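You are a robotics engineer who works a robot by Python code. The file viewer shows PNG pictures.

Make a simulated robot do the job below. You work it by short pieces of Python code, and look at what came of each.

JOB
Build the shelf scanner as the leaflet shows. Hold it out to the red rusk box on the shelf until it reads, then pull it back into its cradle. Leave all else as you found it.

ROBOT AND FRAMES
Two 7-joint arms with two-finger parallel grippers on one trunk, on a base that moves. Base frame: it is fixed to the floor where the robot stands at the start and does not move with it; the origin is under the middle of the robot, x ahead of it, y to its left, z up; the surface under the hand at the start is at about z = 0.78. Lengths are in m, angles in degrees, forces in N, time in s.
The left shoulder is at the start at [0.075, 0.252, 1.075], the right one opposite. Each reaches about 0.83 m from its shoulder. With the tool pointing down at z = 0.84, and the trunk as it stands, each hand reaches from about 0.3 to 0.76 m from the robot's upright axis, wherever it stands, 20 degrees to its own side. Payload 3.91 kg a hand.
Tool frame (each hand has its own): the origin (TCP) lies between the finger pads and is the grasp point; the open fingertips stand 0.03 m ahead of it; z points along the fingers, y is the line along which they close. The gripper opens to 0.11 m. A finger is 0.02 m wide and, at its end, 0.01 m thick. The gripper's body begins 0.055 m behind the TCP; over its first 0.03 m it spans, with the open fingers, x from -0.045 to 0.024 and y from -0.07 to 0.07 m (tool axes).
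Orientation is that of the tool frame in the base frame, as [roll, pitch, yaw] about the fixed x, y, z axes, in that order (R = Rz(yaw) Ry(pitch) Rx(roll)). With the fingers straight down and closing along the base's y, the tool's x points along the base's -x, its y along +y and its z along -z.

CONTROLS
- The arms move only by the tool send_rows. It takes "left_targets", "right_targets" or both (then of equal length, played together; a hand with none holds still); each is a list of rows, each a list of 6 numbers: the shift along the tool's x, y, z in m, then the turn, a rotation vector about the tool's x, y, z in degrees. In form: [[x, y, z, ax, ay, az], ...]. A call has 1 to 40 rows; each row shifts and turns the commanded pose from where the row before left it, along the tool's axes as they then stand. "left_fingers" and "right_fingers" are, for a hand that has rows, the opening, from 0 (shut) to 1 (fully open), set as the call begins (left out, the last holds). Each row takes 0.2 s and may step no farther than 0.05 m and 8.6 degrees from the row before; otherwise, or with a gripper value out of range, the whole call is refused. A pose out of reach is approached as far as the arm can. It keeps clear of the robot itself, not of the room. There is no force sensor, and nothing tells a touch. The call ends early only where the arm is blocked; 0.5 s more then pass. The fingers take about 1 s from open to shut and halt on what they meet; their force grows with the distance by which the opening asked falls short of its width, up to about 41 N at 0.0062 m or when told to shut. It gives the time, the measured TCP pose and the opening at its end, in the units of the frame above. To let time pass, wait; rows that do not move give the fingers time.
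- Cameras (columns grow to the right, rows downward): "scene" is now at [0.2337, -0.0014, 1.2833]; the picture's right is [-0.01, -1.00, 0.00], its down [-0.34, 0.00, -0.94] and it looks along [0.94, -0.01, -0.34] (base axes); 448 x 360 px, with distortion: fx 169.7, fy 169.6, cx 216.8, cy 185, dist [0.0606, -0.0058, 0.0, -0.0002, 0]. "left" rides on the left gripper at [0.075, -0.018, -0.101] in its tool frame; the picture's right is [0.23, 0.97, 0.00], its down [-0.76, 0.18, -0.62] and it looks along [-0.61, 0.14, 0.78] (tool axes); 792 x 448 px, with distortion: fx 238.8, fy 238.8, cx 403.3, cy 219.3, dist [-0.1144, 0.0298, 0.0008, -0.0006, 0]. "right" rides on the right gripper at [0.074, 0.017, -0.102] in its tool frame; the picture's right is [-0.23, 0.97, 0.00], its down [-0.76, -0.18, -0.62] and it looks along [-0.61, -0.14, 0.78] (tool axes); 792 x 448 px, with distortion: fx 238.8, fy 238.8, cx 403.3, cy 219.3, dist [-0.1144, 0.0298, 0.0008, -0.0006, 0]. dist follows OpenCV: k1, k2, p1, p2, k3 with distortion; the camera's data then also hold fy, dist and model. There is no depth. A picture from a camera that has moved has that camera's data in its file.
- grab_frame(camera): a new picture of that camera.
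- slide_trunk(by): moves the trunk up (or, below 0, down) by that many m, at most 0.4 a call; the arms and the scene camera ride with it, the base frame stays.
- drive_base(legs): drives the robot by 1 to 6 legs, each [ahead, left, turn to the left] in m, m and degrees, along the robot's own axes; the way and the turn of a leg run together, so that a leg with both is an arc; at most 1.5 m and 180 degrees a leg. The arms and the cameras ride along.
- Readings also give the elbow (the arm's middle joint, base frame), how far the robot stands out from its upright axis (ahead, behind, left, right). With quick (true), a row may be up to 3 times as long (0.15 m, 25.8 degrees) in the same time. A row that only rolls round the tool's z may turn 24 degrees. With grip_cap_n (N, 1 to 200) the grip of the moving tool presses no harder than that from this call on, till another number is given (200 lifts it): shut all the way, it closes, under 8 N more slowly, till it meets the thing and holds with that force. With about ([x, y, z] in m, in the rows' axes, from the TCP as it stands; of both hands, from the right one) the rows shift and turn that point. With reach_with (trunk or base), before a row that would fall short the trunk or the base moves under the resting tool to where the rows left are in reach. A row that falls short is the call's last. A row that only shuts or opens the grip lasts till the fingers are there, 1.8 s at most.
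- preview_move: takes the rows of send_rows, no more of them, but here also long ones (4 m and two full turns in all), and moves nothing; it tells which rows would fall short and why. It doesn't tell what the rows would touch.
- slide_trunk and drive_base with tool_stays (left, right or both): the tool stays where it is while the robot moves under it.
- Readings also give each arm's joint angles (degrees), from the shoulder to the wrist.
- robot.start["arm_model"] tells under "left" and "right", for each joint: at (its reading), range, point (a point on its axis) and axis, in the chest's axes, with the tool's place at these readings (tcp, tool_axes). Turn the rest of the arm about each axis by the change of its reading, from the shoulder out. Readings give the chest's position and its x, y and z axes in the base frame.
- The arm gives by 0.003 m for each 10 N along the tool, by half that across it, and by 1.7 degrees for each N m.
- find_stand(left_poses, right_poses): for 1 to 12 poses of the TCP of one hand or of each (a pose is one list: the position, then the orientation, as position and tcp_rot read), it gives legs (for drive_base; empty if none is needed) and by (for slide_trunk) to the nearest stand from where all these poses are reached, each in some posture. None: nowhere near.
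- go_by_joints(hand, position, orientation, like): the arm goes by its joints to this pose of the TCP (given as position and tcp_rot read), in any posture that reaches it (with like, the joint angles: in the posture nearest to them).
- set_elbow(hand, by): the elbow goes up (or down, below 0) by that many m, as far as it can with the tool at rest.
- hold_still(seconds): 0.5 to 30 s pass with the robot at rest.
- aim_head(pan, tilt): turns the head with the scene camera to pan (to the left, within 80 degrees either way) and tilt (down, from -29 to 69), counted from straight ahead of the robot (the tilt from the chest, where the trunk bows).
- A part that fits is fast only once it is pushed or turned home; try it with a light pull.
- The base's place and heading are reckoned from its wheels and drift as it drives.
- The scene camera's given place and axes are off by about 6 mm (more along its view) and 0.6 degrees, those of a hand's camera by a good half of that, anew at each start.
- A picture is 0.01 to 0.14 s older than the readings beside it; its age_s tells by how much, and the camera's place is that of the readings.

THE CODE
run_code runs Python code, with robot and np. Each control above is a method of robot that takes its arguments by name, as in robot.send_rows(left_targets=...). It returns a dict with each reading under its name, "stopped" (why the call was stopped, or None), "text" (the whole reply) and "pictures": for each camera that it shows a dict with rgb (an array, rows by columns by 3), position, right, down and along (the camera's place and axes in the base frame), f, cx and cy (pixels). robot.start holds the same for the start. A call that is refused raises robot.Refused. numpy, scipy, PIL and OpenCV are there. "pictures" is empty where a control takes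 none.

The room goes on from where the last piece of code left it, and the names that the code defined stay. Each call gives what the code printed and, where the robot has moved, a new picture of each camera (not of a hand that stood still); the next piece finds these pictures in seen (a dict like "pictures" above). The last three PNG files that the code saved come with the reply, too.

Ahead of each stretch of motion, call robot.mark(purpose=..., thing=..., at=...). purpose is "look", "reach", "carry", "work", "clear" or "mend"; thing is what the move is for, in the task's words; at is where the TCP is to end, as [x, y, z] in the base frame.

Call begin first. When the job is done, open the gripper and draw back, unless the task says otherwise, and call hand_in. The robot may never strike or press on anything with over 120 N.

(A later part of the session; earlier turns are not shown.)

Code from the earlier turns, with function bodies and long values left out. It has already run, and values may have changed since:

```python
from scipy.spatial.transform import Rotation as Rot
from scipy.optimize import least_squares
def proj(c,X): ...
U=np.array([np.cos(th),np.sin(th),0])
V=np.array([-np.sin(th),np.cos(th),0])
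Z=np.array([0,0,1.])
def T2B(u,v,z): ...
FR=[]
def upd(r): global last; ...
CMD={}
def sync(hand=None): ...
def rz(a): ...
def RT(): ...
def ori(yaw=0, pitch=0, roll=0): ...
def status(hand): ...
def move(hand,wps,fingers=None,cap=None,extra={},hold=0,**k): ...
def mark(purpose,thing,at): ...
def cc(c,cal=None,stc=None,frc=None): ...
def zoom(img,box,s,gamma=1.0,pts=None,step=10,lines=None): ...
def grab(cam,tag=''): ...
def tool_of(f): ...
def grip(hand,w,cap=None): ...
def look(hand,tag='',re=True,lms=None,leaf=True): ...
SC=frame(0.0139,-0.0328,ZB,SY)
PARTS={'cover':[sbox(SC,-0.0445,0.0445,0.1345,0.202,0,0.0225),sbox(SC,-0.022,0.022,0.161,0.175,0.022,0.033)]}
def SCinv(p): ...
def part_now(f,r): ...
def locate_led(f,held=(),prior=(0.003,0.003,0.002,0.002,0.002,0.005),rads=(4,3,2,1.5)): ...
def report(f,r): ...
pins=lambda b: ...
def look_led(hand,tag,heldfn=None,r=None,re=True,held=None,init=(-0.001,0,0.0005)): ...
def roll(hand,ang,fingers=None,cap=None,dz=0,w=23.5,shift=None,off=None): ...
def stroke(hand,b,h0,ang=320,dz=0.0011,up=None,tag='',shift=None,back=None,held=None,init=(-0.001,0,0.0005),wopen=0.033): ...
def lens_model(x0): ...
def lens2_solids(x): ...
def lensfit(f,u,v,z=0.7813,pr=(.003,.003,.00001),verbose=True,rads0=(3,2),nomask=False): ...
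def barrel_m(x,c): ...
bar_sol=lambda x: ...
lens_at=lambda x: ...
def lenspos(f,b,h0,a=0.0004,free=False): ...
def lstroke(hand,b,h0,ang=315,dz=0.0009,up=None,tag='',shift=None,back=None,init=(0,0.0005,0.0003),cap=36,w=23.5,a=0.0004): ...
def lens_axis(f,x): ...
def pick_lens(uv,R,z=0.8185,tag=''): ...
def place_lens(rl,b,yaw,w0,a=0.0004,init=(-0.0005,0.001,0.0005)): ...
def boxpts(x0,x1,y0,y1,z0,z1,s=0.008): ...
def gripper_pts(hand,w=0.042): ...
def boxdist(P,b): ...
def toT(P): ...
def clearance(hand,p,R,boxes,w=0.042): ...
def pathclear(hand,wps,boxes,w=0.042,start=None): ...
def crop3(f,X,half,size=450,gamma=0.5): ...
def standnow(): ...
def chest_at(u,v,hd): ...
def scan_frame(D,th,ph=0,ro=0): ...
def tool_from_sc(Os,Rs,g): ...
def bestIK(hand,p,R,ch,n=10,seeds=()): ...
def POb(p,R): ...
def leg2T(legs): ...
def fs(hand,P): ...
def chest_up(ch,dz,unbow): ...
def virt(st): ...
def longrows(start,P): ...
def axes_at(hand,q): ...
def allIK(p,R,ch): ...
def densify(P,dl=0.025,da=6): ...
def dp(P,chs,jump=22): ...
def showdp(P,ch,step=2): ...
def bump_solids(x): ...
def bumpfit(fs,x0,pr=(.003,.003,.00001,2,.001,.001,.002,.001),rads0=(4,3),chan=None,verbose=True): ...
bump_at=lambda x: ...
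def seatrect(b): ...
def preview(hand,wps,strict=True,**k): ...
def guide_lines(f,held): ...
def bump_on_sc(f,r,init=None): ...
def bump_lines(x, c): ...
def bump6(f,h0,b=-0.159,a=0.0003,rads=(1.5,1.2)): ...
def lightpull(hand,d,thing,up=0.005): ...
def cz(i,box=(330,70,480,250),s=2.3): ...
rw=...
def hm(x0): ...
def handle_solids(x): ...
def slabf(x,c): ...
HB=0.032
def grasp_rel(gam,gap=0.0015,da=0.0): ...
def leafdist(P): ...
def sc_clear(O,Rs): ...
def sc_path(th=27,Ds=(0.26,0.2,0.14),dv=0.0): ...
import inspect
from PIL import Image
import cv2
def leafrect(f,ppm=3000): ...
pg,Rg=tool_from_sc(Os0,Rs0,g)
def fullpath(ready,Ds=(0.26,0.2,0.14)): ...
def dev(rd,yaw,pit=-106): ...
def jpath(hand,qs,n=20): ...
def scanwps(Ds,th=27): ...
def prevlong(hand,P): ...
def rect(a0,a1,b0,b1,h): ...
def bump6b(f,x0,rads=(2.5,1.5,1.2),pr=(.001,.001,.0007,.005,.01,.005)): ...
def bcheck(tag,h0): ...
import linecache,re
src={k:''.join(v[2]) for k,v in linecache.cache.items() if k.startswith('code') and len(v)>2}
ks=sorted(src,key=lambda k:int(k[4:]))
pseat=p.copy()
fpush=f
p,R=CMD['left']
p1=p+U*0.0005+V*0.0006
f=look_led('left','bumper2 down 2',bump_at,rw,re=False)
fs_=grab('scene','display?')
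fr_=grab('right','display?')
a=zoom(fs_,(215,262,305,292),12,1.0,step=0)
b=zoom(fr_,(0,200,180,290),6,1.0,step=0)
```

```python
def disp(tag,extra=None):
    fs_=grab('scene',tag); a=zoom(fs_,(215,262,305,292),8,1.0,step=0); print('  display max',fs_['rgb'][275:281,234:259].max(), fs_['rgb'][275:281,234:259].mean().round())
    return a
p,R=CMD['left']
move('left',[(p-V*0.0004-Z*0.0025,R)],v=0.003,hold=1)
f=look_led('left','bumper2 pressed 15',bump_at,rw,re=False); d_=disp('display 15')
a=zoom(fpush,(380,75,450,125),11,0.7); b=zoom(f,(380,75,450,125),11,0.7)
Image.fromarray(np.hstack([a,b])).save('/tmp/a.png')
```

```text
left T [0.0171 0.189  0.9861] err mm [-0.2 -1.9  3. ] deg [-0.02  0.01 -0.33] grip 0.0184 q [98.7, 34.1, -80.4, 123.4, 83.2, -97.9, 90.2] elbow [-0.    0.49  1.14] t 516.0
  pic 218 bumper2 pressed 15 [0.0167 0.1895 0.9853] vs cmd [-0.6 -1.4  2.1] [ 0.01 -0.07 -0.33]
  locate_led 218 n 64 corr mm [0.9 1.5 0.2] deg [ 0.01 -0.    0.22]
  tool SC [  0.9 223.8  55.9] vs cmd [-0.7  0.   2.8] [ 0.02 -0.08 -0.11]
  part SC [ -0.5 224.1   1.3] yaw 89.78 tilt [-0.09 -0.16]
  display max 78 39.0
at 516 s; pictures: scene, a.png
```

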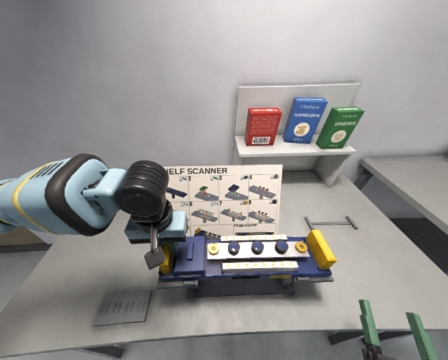

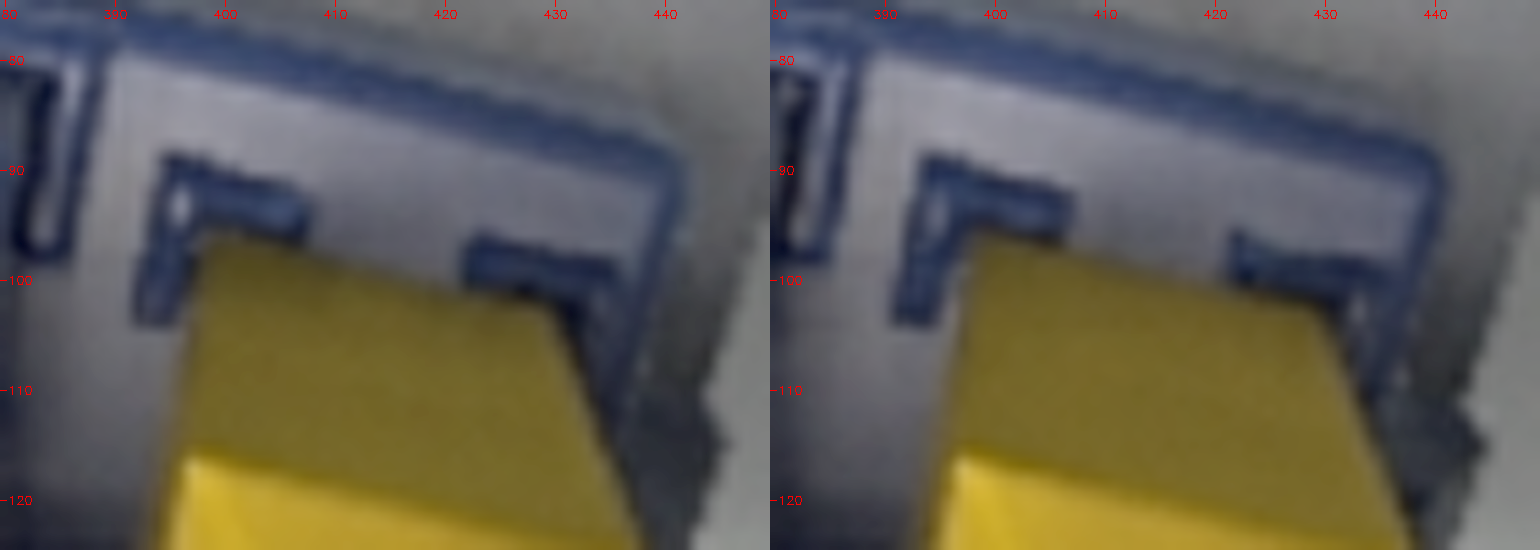

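```python
frs=list(FR.values() if isinstance(FR,dict) else FR); byid={q['id']:q for q in frs}
f210,f213,f214,f215,f218=[byid[i] for i in (210,213,214,215,218)]
# points on the scanner (pixel in 210, height h)
PT=[((395,93),0.003),((406,94),0.003),((393,102),0.003),((423,98),0.003),((439,90),0.001),((385,96),0.003),((387,80),0.003),((371,77),0.003),((378,90),0.024),((254,65),0.024),((272,203),0.024),((299,122),0.036),((320,124),0.036),((316,191),0.036),((299,190),0.036),((204,147),0.034),((199,76),0.003),((191,50),0.003),((265,57),0.003),((133,55),0.02),((74,37),0.02),((131,163),0.02),((93,158),0.02),((168,171),0.02),((247,112),0.02),((246,172),0.02)]
def backp(c,q,z):
    from scipy.optimize import fsolve
    g_=lambda w:proj(c,T2B(w[0],w[1],z))-np.array(q); w=fsolve(g_,[0.0,0.15]); return T2B(w[0],w[1],z)
c0=cc(f210); X0=np.array([backp(c0,q,0.930+h) for q,h in PT]); q0_=np.array([q for q,h in PT],np.float32)
def relpose(fb):
    A=cv2.cvtColor(f210['rgb'],cv2.COLOR_RGB2GRAY); B=cv2.cvtColor(fb['rgb'],cv2.COLOR_RGB2GRAY)
    B=np.clip(B*(A[40:200,100:380].mean()/B[40:200,100:380].mean()),0,255).astype(np.uint8)
    q1_,st_,er=cv2.calcOpticalFlowPyrLK(A,B,q0_.reshape(-1,1,2),None,winSize=(9,9),maxLevel=1); q1_=q1_.reshape(-1,2)
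    piv=SC(0,0.2227,0.001)
    def res(y): return (proj(c0,piv+(X0-piv)@Rot.from_rotvec(RT()@y[3:]).as_matrix().T+RT()@y[:3])-q1_).ravel()
    so=least_squares(res,np.zeros(6),loss='soft_l1',f_scale=0.15,x_scale=0.001)
    print(fb['id'],fb['tag'],'bumper rel. to scanner vs 210: mm',np.round(-so.x[:3]*1e3,2),'deg',np.round(-np.degrees(so.x[3:]),2),'med px',np.round(np.median(np.abs(so.fun)),2))
for q in (f213,f214,f215,f218): relpose(q)
Image.fromarray(np.vstack([np.hstack([zoom(q,(380,75,450,125),11,0.7) for q in r_]) for r_ in ((f210,f213),(f214,f218))])).save('/tmp/a.png')
```

```text
213 bumper2 pushed bumper rel. to scanner vs 210: mm [ 0.14 -0.13 -0.09] deg [-0.13 -0.21  0.04] med px 0.1
214 bumper2 firm pull bumper rel. to scanner vs 210: mm [-0.39 -0.86  4.15] deg [-0.13 -0.07 -0.14] med px 0.12
215 bumper2 down 2 bumper rel. to scanner vs 210: mm [-0.06  0.36 -0.51] deg [-0.21 -0.02 -0.15] med px 0.14
218 bumper2 pressed 15 bumper rel. to scanner vs 210: mm [ 0.18  0.28 -0.49] deg [-0.15 -0.35 -0.18] med px 0.18
at 516 s; pictures: a.png
```

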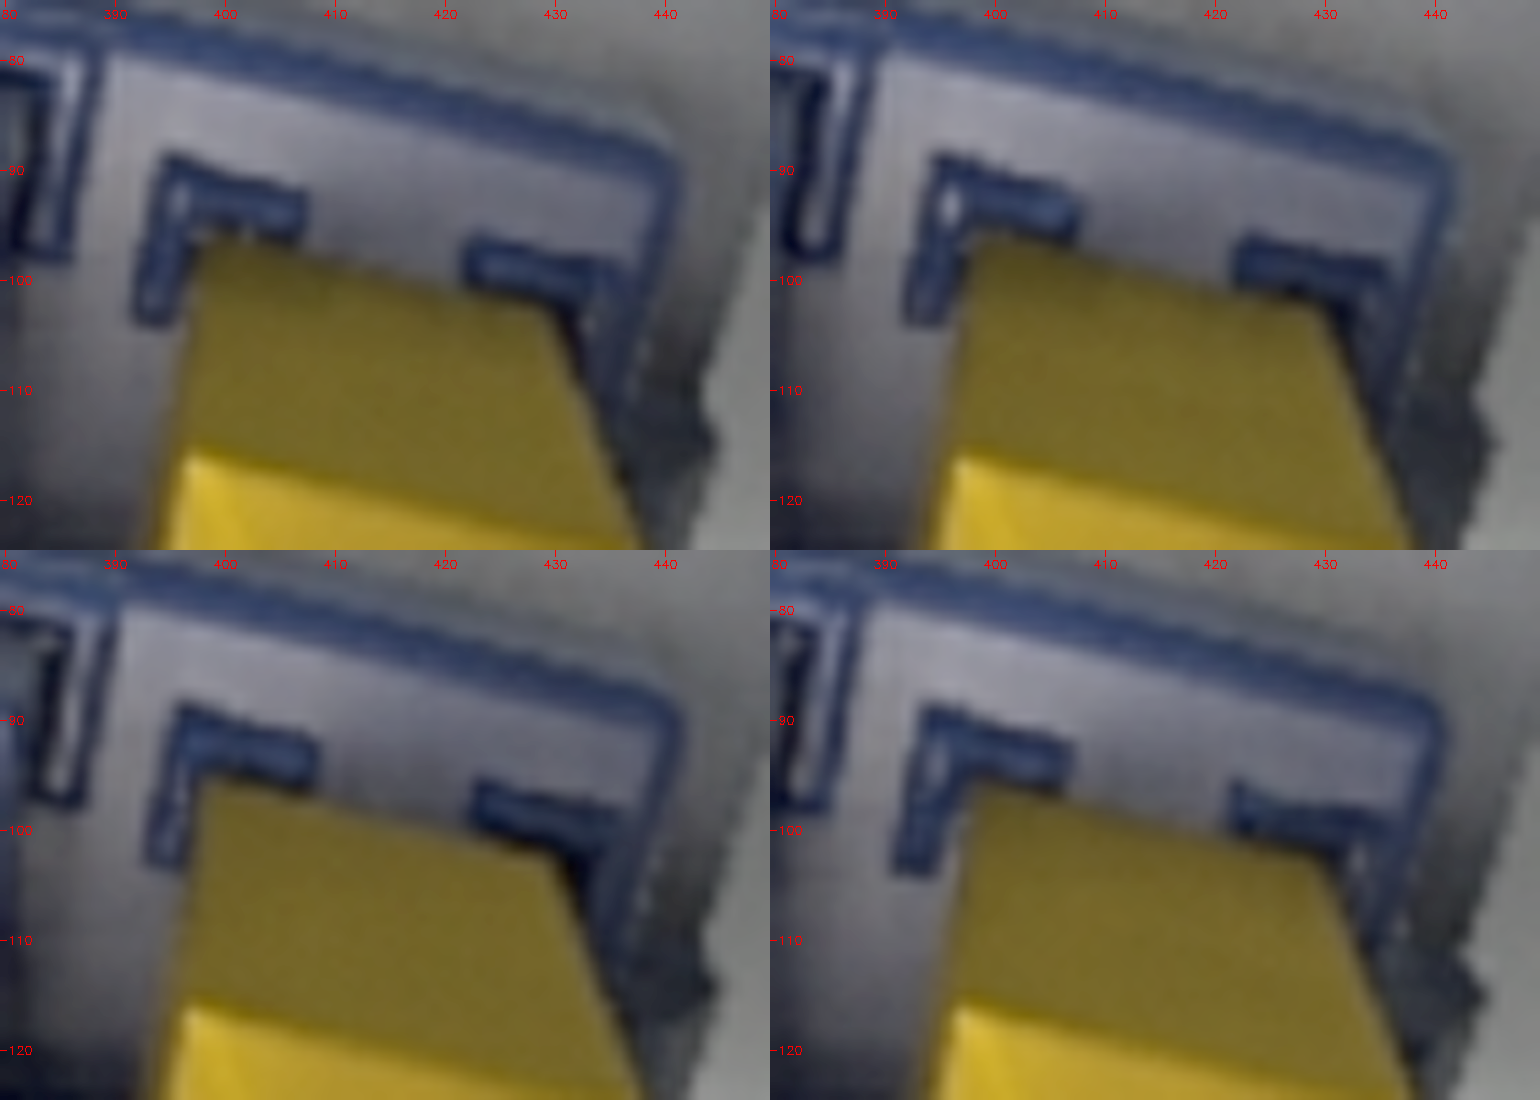

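```python
def lit(tag):
    q=grab('scene',tag); m=q['rgb'][275:281,234:259].max(); print('  display max',m); return m>180
DEF=0.005
for st_ in (0.004,0.005):
    p,R=CMD['left']; move('left',[(p-Z*st_,R)],v=0.004,hold=2); DEF+=st_
    f=look_led('left','bumper2 pressed more',bump_at,rw,re=False); relpose(f)
    if lit('display'): break
print(DEF)
```

```text
left T [0.0172 0.189  0.986 ] err mm [-0.1 -1.9  6.9] deg [-0.12 -0.09 -0.33] grip 0.0184 q [98.5, 34.3, -80.3, 123.5, 83.1, -97.8, 90.1] elbow [-0.01  0.49  1.14] t 516.7
  pic 220 bumper2 pressed more [0.0168 0.1895 0.9852] vs cmd [-0.5 -1.4  6. ] [-0.12 -0.15 -0.34]
  locate_led 220 n 64 corr mm [0.9 1.5 0.2] deg [0.   0.02 0.23]
  tool SC [  1.  223.8  55.8] vs cmd [-0.6  0.1  6.7] [-0.11 -0.13 -0.11]
  part SC [ -0.4 224.    1.2] yaw 89.78 tilt [-0.14 -0.03]
220 bumper2 pressed more bumper rel. to scanner vs 210: mm [ 0.21  0.28 -0.43] deg [-0.11 -0.09 -0.1 ] med px 0.09
  display max 81
left T [0.0172 0.1887 0.986 ] err mm [-0.1 -2.2 11.9] deg [-0.02 -0.09 -0.33] grip 0.0184 q [98.5, 34.1, -80.3, 123.3, 83.0, -97.9, 90.1] elbow [-0.    0.49  1.13] t 517.6
  pic 222 bumper2 pressed more [0.0172 0.1889 0.9845] vs cmd [-0.1 -2.  10.4] [-0.05 -0.14 -0.35]
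  locate_led 222 n 64 corr mm [0.6 1.7 0.6] deg [ 0.04 -0.01  0.24]
  tool SC [  1.2 223.4  55.6] vs cmd [-0.5 -0.3 11.4] [-0.01 -0.15 -0.11]
  part SC [ -0.2 223.7   0.9] yaw 89.78 tilt [-0.16 -0.13]
222 bumper2 pressed more bumper rel. to scanner vs 210: mm [ 0.34  0.04 -0.53] deg [ 0.04 -0.19 -0.09] med px 0.09
  display max 81
0.014000000000000002
at 518 s; pictures: scene
```

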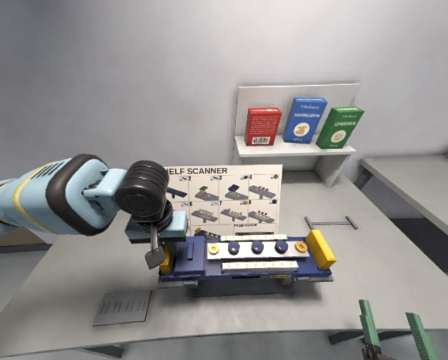

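```python
mark('mend','second bumper: lift it clear and seat it afresh',pseat)
p,R=CMD['left']; move('left',[(p+Z*0.029,R)],v=0.01)
f=look_led('left','bumper2 lifted',bump_at,rw); x=part_now(f,rw); print(lit('display'))
```

```text
left T [0.0192 0.1889 1.0011] err mm [ 1.9 -2.  -2. ] deg [-0.02  0.01 -0.33] grip 0.0184 q [100.8, 34.2, -79.6, 123.6, 85.7, -98.7, 90.6] elbow [-0.    0.49  1.15] t 519.1
  pic 224 bumper2 lifted [0.0188 0.1898 1.0002] vs cmd [ 1.5 -1.2 -3. ] [-0.04  0.02 -0.34]
  locate_led 224 n 64 corr mm [0.1 1.9 0.4] deg [ 0.02 -0.02  0.26]
  tool SC [  2.2 224.4  71.1] vs cmd [ 0.6  0.7 -2. ] [-0.03 -0.   -0.09]
  part SC [  0.7 224.7  16.5] yaw 89.8 tilt [-0.01 -0.11]
  display max 99
False
at 519 s; pictures: scene, left
```

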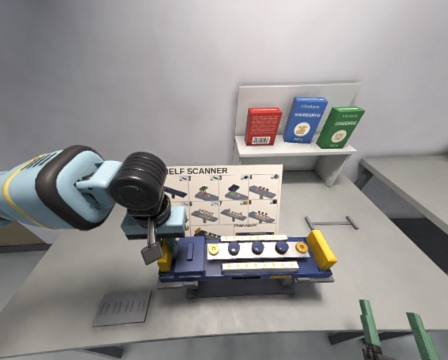

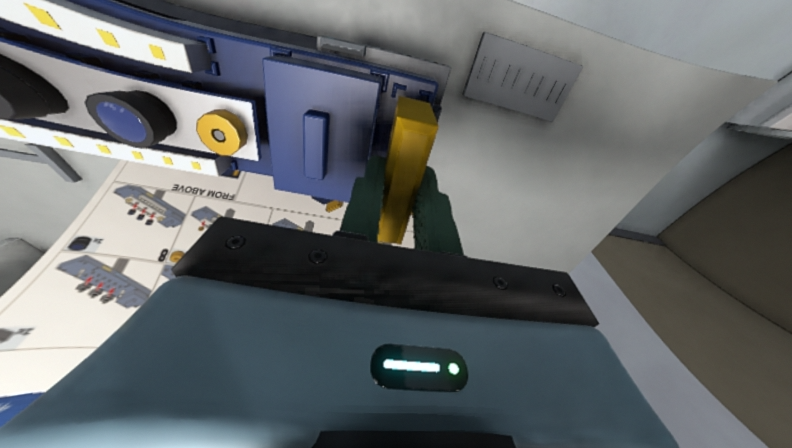

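```python
p,R=CMD['left']; move('left',[(p-U*0.0001-V*0.0003-Z*0.012,rz(0.15)@R)],v=0.006)
f=look_led('left','bumper2 low 3',bump_at,rw); print(lit('display'))
```

```text
left T [0.0183 0.1882 0.9884] err mm [ 0.5 -3.1 -0.7] deg [ 0.11 -0.09  0.11] grip 0.0184 q [99.5, 34.1, -80.5, 123.5, 83.9, -97.8, 90.9] elbow [-0.    0.49  1.14] t 520.2
  pic 226 bumper2 low 3 [0.0186 0.1887 0.988 ] vs cmd [ 0.8 -2.6 -1.1] [ 0.04 -0.09  0.07]
  locate_led 226 n 64 corr mm [-0.1  1.7  0.6] deg [-0.02  0.04  0.27]
  tool SC [  1.8 223.2  59.2] vs cmd [-0.3 -0.9  0.1] [ 0.02 -0.05  0.33]
  part SC [  0.3 223.5   4.6] yaw 90.28 tilt [-0.06 -0.13]
  display max 98
False
at 520 s; pictures: scene, left
```

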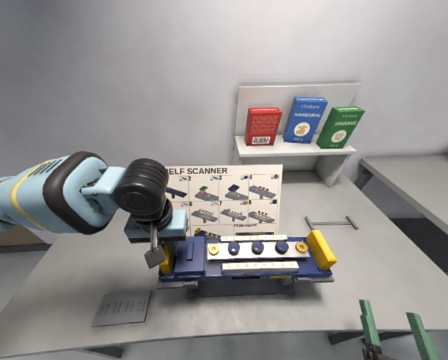

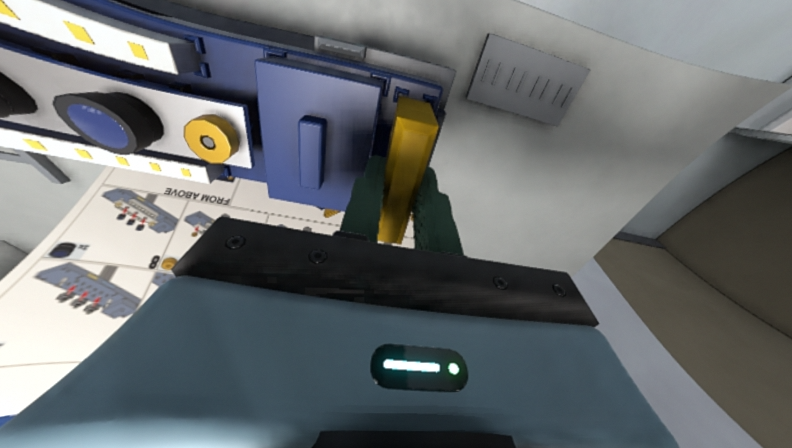

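```python
p,R=CMD['left']; move('left',[(p-U*0.0002-Z*0.0062,R)],v=0.003,hold=1)
f=look_led('left','bumper2 down 3',bump_at,rw,re=False); relpose(f); print(lit('display'))
```

```text
left T [0.0181 0.1884 0.9856] err mm [ 0.8 -2.   2.6] deg [-0.02 -0.04 -0.23] grip 0.0184 q [99.1, 34.2, -80.7, 123.6, 83.4, -97.6, 90.9] elbow [-0.    0.49  1.14] t 521.3
  pic 228 bumper2 down 3 [0.0174 0.189  0.985 ] vs cmd [ 0.1 -1.4  2. ] [-0.07 -0.05 -0.19]
  locate_led 228 n 64 corr mm [0.2 1.4 0.6] deg [ 0.   -0.03  0.25]
  tool SC [  0.9 223.3  56.1] vs cmd [-0.7  0.1  3.1] [-0.07 -0.08  0.05]
  part SC [ -0.5 223.5   1.4] yaw 90.34 tilt [-0.14 -0.06]
228 bumper2 down 3 bumper rel. to scanner vs 210: mm [ 0.15 -0.06 -0.03] deg [-0.07 -0.2   0.45] med px 0.13
  display max 253
True
at 521 s; pictures: scene
```

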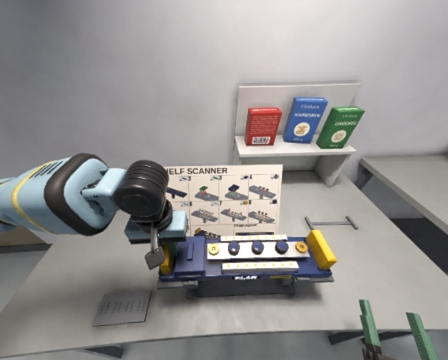

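```python
print(PARTS.keys())
for k,v in PARTS.items():
    if 'cov' in k.lower():
        for s_ in v:
            P_=np.array([SCinv(x_) for x_ in (s_[0] if isinstance(s_,tuple) else s_)]); print(k,np.round(P_.min(0)*1e3,1),np.round(P_.max(0)*1e3,1))
print([k for k in ks if 'cover' in src[k]][:12])
print(re.findall(r'.*cover.*',src['code50']+src['code51'])[:12])
```

```text
dict_keys(['cover', 's1', 's2', 's3', 'bar1', 'bar2', 'plate', 'nutR', 'nutL', 'l1', 'l2', 'l3', 'q1'])
cover [-44.5 134.5   0. ] [ 44.5 202.   22.5]
cover [-22. 161.  22.] [ 22. 175.  33.]
['code4', 'code39', 'code45', 'code46', 'code48', 'code50', 'code51', 'code52', 'code53', 'code61']
["h2=look('left','cover low',lms=LM,leaf=False)", "mark('work','push battery cover home',pe)", "h3=look('left','cover down',lms=LM,leaf=False,re=False)"]
at 521 s; pictures: none, as the robot has not moved
```

```python
p,R=CMD['left']; park=T2B(-0.04,0.47,1.08)
mark('clear','second bumper',park)
move('left',[(p+Z*0.0015,R)],fingers=0.031/0.11,cap=30,hold=1)
print(lit('display'))
p,R=CMD['left']
W=[(p+Z*0.06,R,0.02),(p+Z*0.08+V*0.08,R,0.04),(park,ori(10))]
preview('left',W); move('left',W); print(lit('display'))
```

```text
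left T [0.0189 0.1882 0.9817] err mm [ 1.7 -2.2 -2.8] deg [-0.02  0.06 -0.23] grip 0.0308 q [98.9, 34.2, -80.9, 123.7, 83.0, -97.4, 90.9] elbow [-0.01  0.49  1.14] t 521.8
  display max 249
True
10 rows: every row is in reach
left T [-0.0368  0.4706  1.0791] err mm [ 3.2  0.6 -0.9] deg [-0.12  0.08 -0.41] grip 0.0308 q [107.8, 90.0, -69.2, 135.0, 102.8, -102.4, 58.9] elbow [-0.25  0.68  1.2 ] t 524.3
  display max 249
True
at 524 s; pictures: scene, left
```

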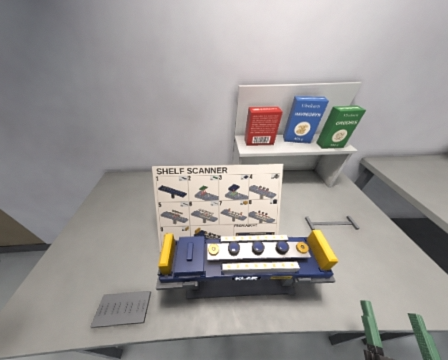

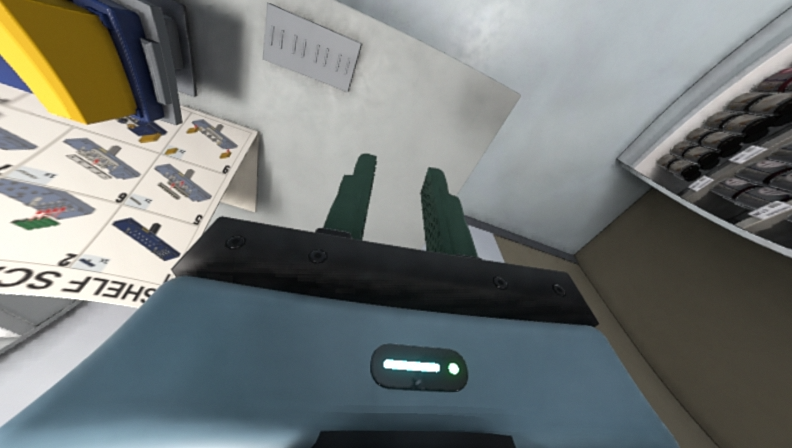

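```python
sync()
OB=[(-0.036,0.064,-0.21,0.206,0.905,0.985),(-0.05,0.073,-0.225,-0.10,0.89,0.92),(-0.05,0.073,0.10,0.225,0.89,0.92),(-0.03,0.06,-0.145,-0.10,0.78,0.9),(-0.03,0.06,0.10,0.145,0.78,0.9),(-0.115,0.6,-0.7,0.7,0.74,0.7813),(-0.05,0.08,-0.15,0.15,0.78,0.792)]
pre=pg-U*0.085-Z*0.002
W=[(T2B(-0.108,-0.15,0.893),Rg),(T2B(-0.094,-0.05,0.887),Rg),(pre,Rg)]
print(pathclear('right',W,OB,w=0.075))
for du in (0.085,0.05,0.02,0): print(du,[clearance('right',pg-U*du,Rg,[b_],w=0.075) for b_ in (OB[0],OB[5],OB[6])])
preview('right',W)
print(prevlong('right',[w_[:2] for w_ in W]+scanwps((0.26,0.22,0.19,0.16,0.14))[1:]))
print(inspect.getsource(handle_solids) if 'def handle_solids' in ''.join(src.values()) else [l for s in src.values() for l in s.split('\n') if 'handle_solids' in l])
```

```text
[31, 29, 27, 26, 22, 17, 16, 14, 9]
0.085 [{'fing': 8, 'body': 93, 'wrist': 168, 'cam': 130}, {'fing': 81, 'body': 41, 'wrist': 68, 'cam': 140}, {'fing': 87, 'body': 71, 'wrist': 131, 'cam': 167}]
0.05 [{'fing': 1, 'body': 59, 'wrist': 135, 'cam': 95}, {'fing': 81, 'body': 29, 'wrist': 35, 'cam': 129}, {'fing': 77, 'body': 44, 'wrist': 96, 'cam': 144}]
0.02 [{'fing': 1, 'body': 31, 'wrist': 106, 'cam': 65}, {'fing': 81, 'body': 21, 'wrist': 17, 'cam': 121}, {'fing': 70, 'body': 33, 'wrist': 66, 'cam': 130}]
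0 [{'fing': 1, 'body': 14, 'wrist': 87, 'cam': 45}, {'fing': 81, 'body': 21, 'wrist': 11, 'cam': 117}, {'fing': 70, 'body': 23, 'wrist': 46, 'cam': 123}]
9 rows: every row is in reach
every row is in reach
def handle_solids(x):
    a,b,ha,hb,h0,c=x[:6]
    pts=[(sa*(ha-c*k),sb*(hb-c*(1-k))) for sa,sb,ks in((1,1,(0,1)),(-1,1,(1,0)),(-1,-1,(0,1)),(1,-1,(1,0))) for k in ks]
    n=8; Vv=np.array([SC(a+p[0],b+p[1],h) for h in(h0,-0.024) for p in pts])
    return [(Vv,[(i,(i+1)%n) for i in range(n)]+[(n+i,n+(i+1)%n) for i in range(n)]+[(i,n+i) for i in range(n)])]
at 524 s; pictures: scene
```

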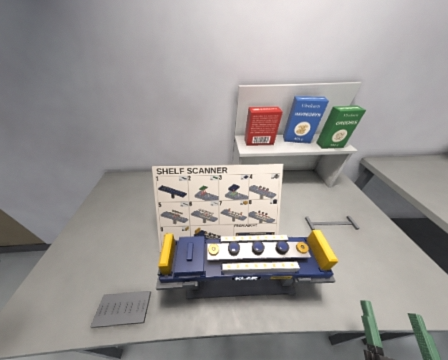

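```python
pre=pg-U*0.088-Z*0.003
W=[(T2B(-0.108,-0.15,0.893),Rg),(T2B(-0.096,-0.05,0.886),Rg),(pre,Rg)]
mark('reach','handle of the shelf scanner',pg)
move('right',W,fingers=0.06/0.11,v=0.04)
fh=look('right','handle pre',re=False); c=cc(fh)
print(hm, HB)
def sc_front(c,dx=(0,0,0)):
    d=RT()@np.array(dx); 
    Ls=[np.linspace(SC(-0.0485,-0.17,-0.024),SC(-0.0485,0.23,-0.024),40),np.linspace(SC(-0.0485,-0.17,0.001),SC(-0.0485,0.23,0.001),40)]
    for Vv,E in handle_solids(hm): Ls+=[np.linspace(Vv[i],Vv[j],5) for i,j in E]
    return [proj(c,l+d) for l in Ls]
Image.fromarray(zoom(fh,(200,40,600,300),3.8,0.6,step=20,lines=sc_front(c))).save('/tmp/a.png')
```

```text
right T [-0.0755 -0.0009  0.8813] err mm [-1.6 -0.1 -2.3] deg [ 0.11 -0.   -0.04] grip 0.0606 q [36.4, 29.9, -96.8, 113.9, -93.3, -93.7, -83.3] elbow [-0.26 -0.3   0.9 ] t 526.4
  pic 232 handle pre [-0.0751 -0.0007  0.8824] vs cmd [-1.2  0.1 -1.3] [ 0.11 -0.02 -0.05]
<function hm at 0x7f74b5feade0> 0.032
Traceback (most recent call last):
  File "code245", line 12, in <module>
    Image.fromarray(zoom(fh,(200,40,600,300),3.8,0.6,step=20,lines=sc_front(c))).save('/tmp/a.png')
                                                                   ~~~~~~~~^^^
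  File "code245", line 10, in sc_front
    for Vv,E in handle_solids(hm): Ls+=[np.linspace(Vv[i],Vv[j],5) for i,j in E]
                ~~~~~~~~~~~~~^^^^
  File "code200", line 5, in handle_solids
    a,b,ha,hb,h0,c=x[:6]
                   ~^^^^
TypeError: 'function' object is not subscriptable
at 526 s; pictures: scene, right
```

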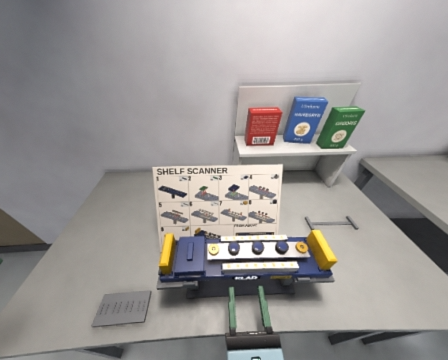

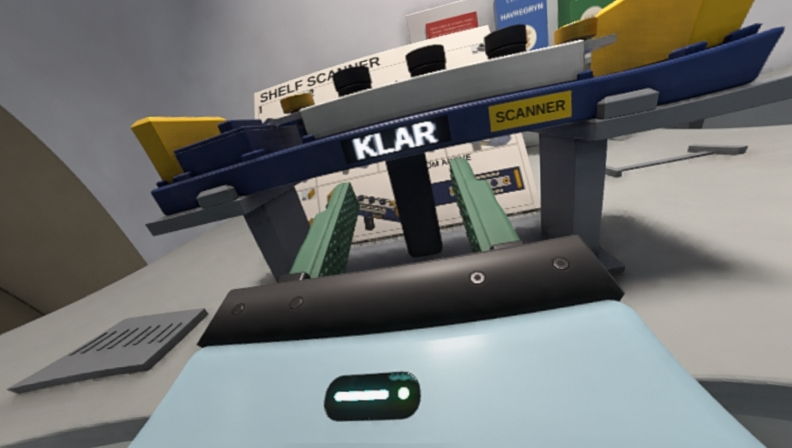

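```python
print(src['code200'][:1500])
XH=np.array([0,0.032,0.015,0.016,-0.121,0.004])
def sc_front(c,dx=(0,0,0)):
    d=RT()@np.array(dx); 
    Ls=[np.linspace(SC(-0.0485,-0.17,-0.024),SC(-0.0485,0.23,-0.024),40),np.linspace(SC(-0.0485,-0.17,0.001),SC(-0.0485,0.23,0.001),40)]
    for Vv,E in handle_solids(XH): Ls+=[np.linspace(Vv[i],Vv[j],5) for i,j in E]
    return [proj(c,l+d) for l in Ls]
Image.fromarray(zoom(fh,(260,70,560,290),5,0.5,step=20,lines=sc_front(c))).save('/tmp/a.png')
Image.fromarray(zoom(fh,(260,70,560,290),5,0.5,step=20)).save('/tmp/b.png')
```

```text
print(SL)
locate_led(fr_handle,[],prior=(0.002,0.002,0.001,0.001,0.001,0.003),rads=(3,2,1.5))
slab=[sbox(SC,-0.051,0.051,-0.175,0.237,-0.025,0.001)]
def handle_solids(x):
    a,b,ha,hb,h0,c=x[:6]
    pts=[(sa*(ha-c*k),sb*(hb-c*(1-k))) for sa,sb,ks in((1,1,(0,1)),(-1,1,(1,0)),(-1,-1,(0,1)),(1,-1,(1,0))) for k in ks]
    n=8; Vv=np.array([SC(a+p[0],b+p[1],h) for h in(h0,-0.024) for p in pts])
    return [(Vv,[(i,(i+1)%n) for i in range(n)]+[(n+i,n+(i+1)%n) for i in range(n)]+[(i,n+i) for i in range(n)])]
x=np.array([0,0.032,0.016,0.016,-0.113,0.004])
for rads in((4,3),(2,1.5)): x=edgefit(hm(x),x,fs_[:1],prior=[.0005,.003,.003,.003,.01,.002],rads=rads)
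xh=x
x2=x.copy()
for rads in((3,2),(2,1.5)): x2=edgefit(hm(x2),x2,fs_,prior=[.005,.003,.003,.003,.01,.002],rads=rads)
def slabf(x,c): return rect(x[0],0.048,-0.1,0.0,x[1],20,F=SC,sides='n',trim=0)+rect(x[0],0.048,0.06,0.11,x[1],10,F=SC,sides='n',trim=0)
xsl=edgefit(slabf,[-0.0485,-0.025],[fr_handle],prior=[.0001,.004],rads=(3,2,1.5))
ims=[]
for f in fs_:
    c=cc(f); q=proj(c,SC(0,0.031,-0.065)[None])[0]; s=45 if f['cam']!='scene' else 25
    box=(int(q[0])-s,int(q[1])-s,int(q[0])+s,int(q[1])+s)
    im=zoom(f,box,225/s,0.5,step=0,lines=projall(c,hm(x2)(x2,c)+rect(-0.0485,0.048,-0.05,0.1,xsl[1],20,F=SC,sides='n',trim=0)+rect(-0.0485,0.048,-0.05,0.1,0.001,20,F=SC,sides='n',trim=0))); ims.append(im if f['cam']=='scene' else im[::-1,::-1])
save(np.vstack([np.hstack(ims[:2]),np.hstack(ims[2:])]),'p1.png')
at 526 s; pictures: a.png, b.png
```

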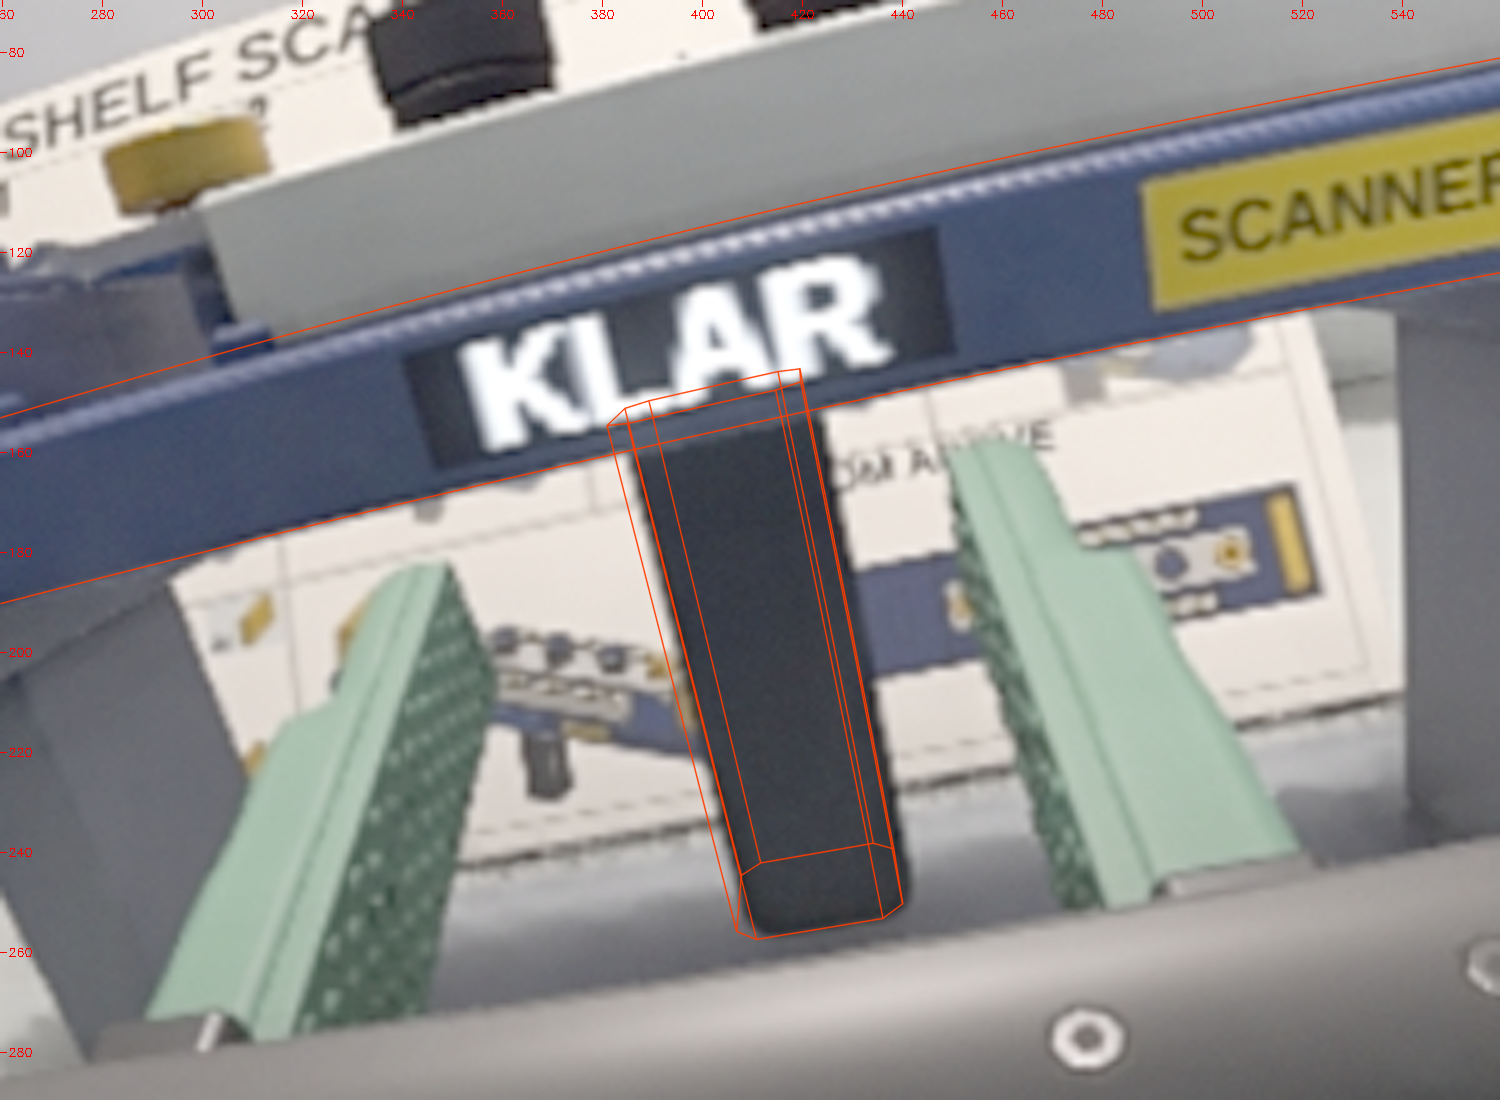

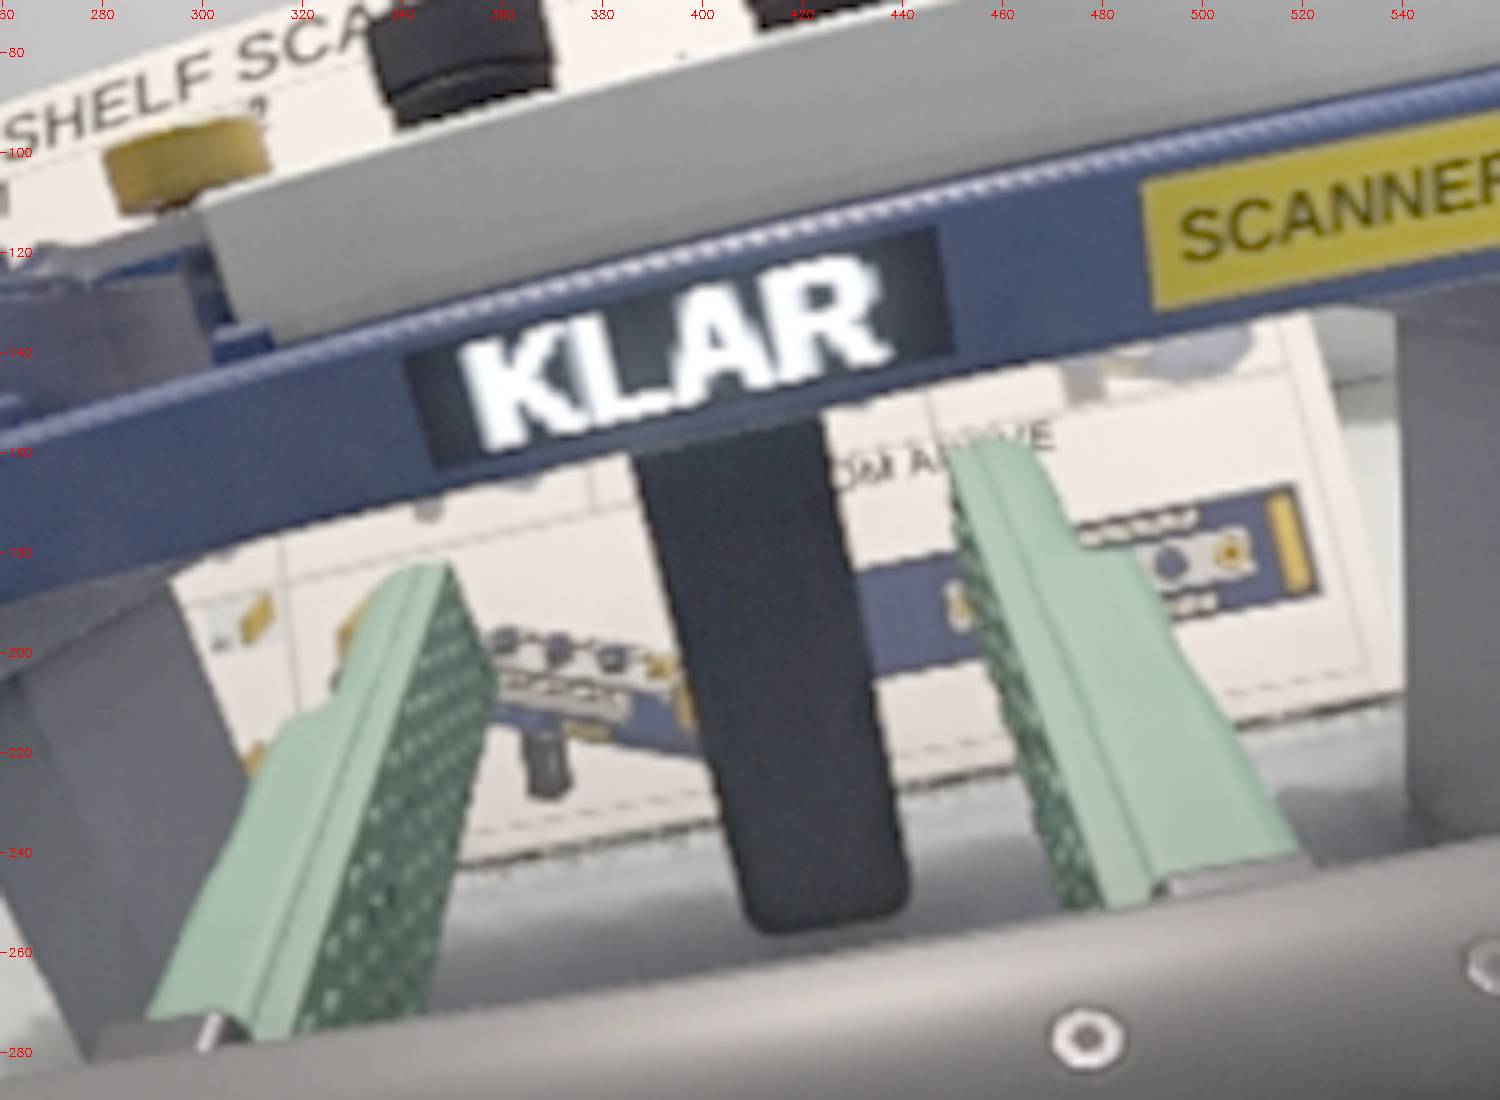

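```python
CMD['right']=tool_of(fh)
pg2=pg-V*0.0022
W=[(pg2-U*0.05-Z*0.003,Rg),(pg2-Z*0.002,Rg)]
preview('right',W); move('right',W,v=0.02)
fh2=look('right','handle at',re=False); c=cc(fh2)
Image.fromarray(zoom(fh2,(220,20,600,300),3.9,0.5,step=20,lines=sc_front(c,(0,-0.0022,0)))).save('/tmp/a.png')
```

```text
2 rows: every row is in reach
right T [ 0.0151 -0.0025  0.8831] err mm [ 0.9  0.5 -1.5] deg [0.11 0.1  0.26] grip 0.0606 q [43.9, 28.7, -90.4, 108.5, -83.4, -86.4, -78.9] elbow [-0.21 -0.3   0.91] t 528.2
  pic 233 handle at [ 0.0147 -0.0022  0.8836] vs cmd [ 0.6  0.8 -1. ] [0.17 0.1  0.15]
at 528 s; pictures: scene, right, a.png
```

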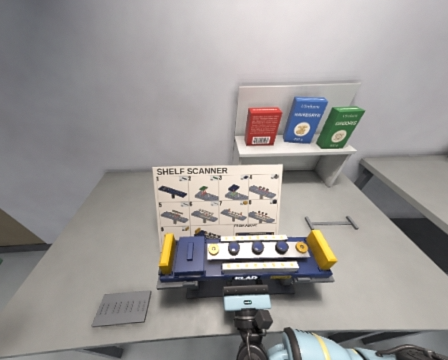

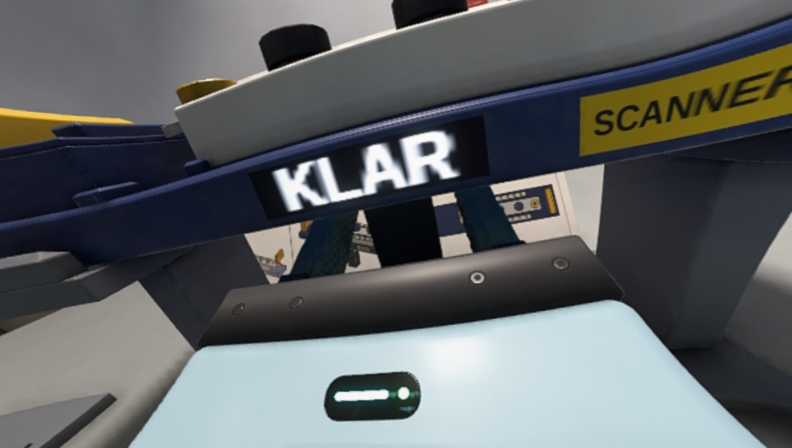

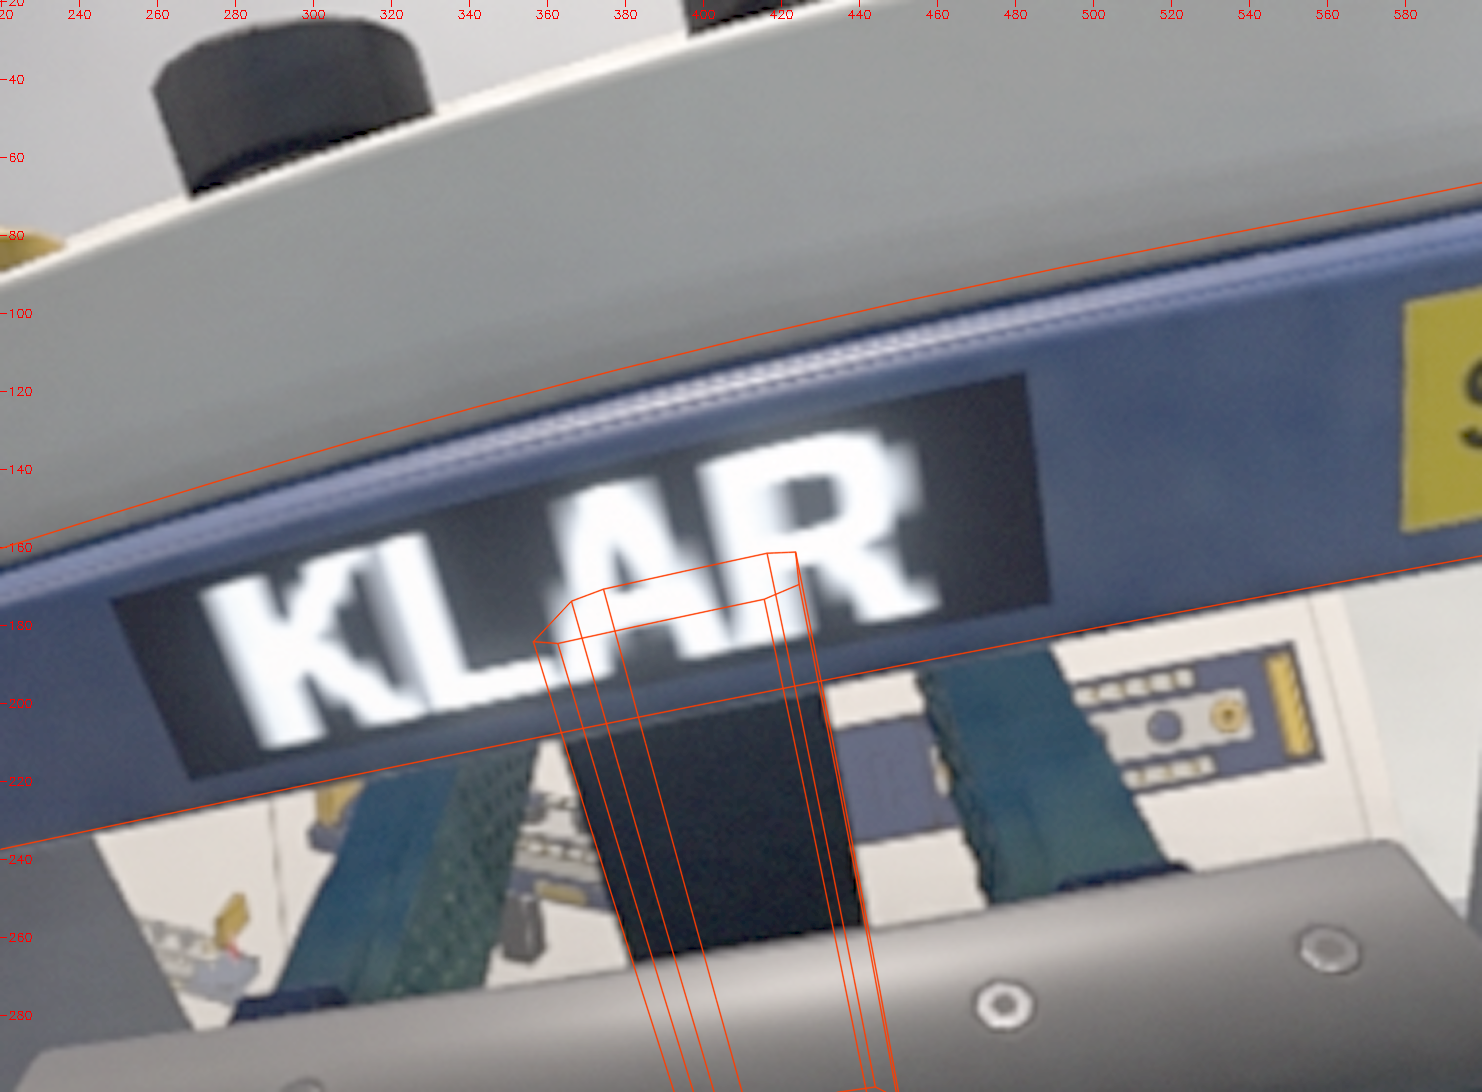

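```python
CMD['right']=tool_of(fh2)
pg3=T2B(0.0145,-0.003,0.8872)
move('right',[(pg3,Rg)],v=0.004)
grip('right',0.0,cap=200)
fg=look('right','handle gripped',re=False); c=cc(fg); print(lit('display'))
Image.fromarray(zoom(fg,(220,20,600,300),3.9,0.5,step=20,lines=sc_front(c,(0,-0.0022,0)))).save('/tmp/a.png')
```

```text
right T [ 0.0152 -0.0032  0.8868] err mm [ 0.7 -0.2 -0.4] deg [-0.3  0.3  0.2] grip 0.0606 q [44.0, 29.2, -90.2, 109.5, -83.1, -86.2, -79.9] elbow [-0.21 -0.3   0.91] t 528.9
right T [ 0.0153 -0.0032  0.8868] err mm [ 0.8 -0.2 -0.4] deg [ 0.03 -0.   -0.05] grip 0.0338 q [43.9, 29.0, -90.2, 109.3, -83.4, -86.3, -79.5] elbow [-0.21 -0.3   0.91] t 529.7
  pic 234 handle gripped [ 0.0154 -0.0035  0.887 ] vs cmd [ 0.9 -0.5 -0.2] [ 0.03 -0.02  0.03]
  display max 246
True
at 530 s; pictures: scene, right, a.png
```

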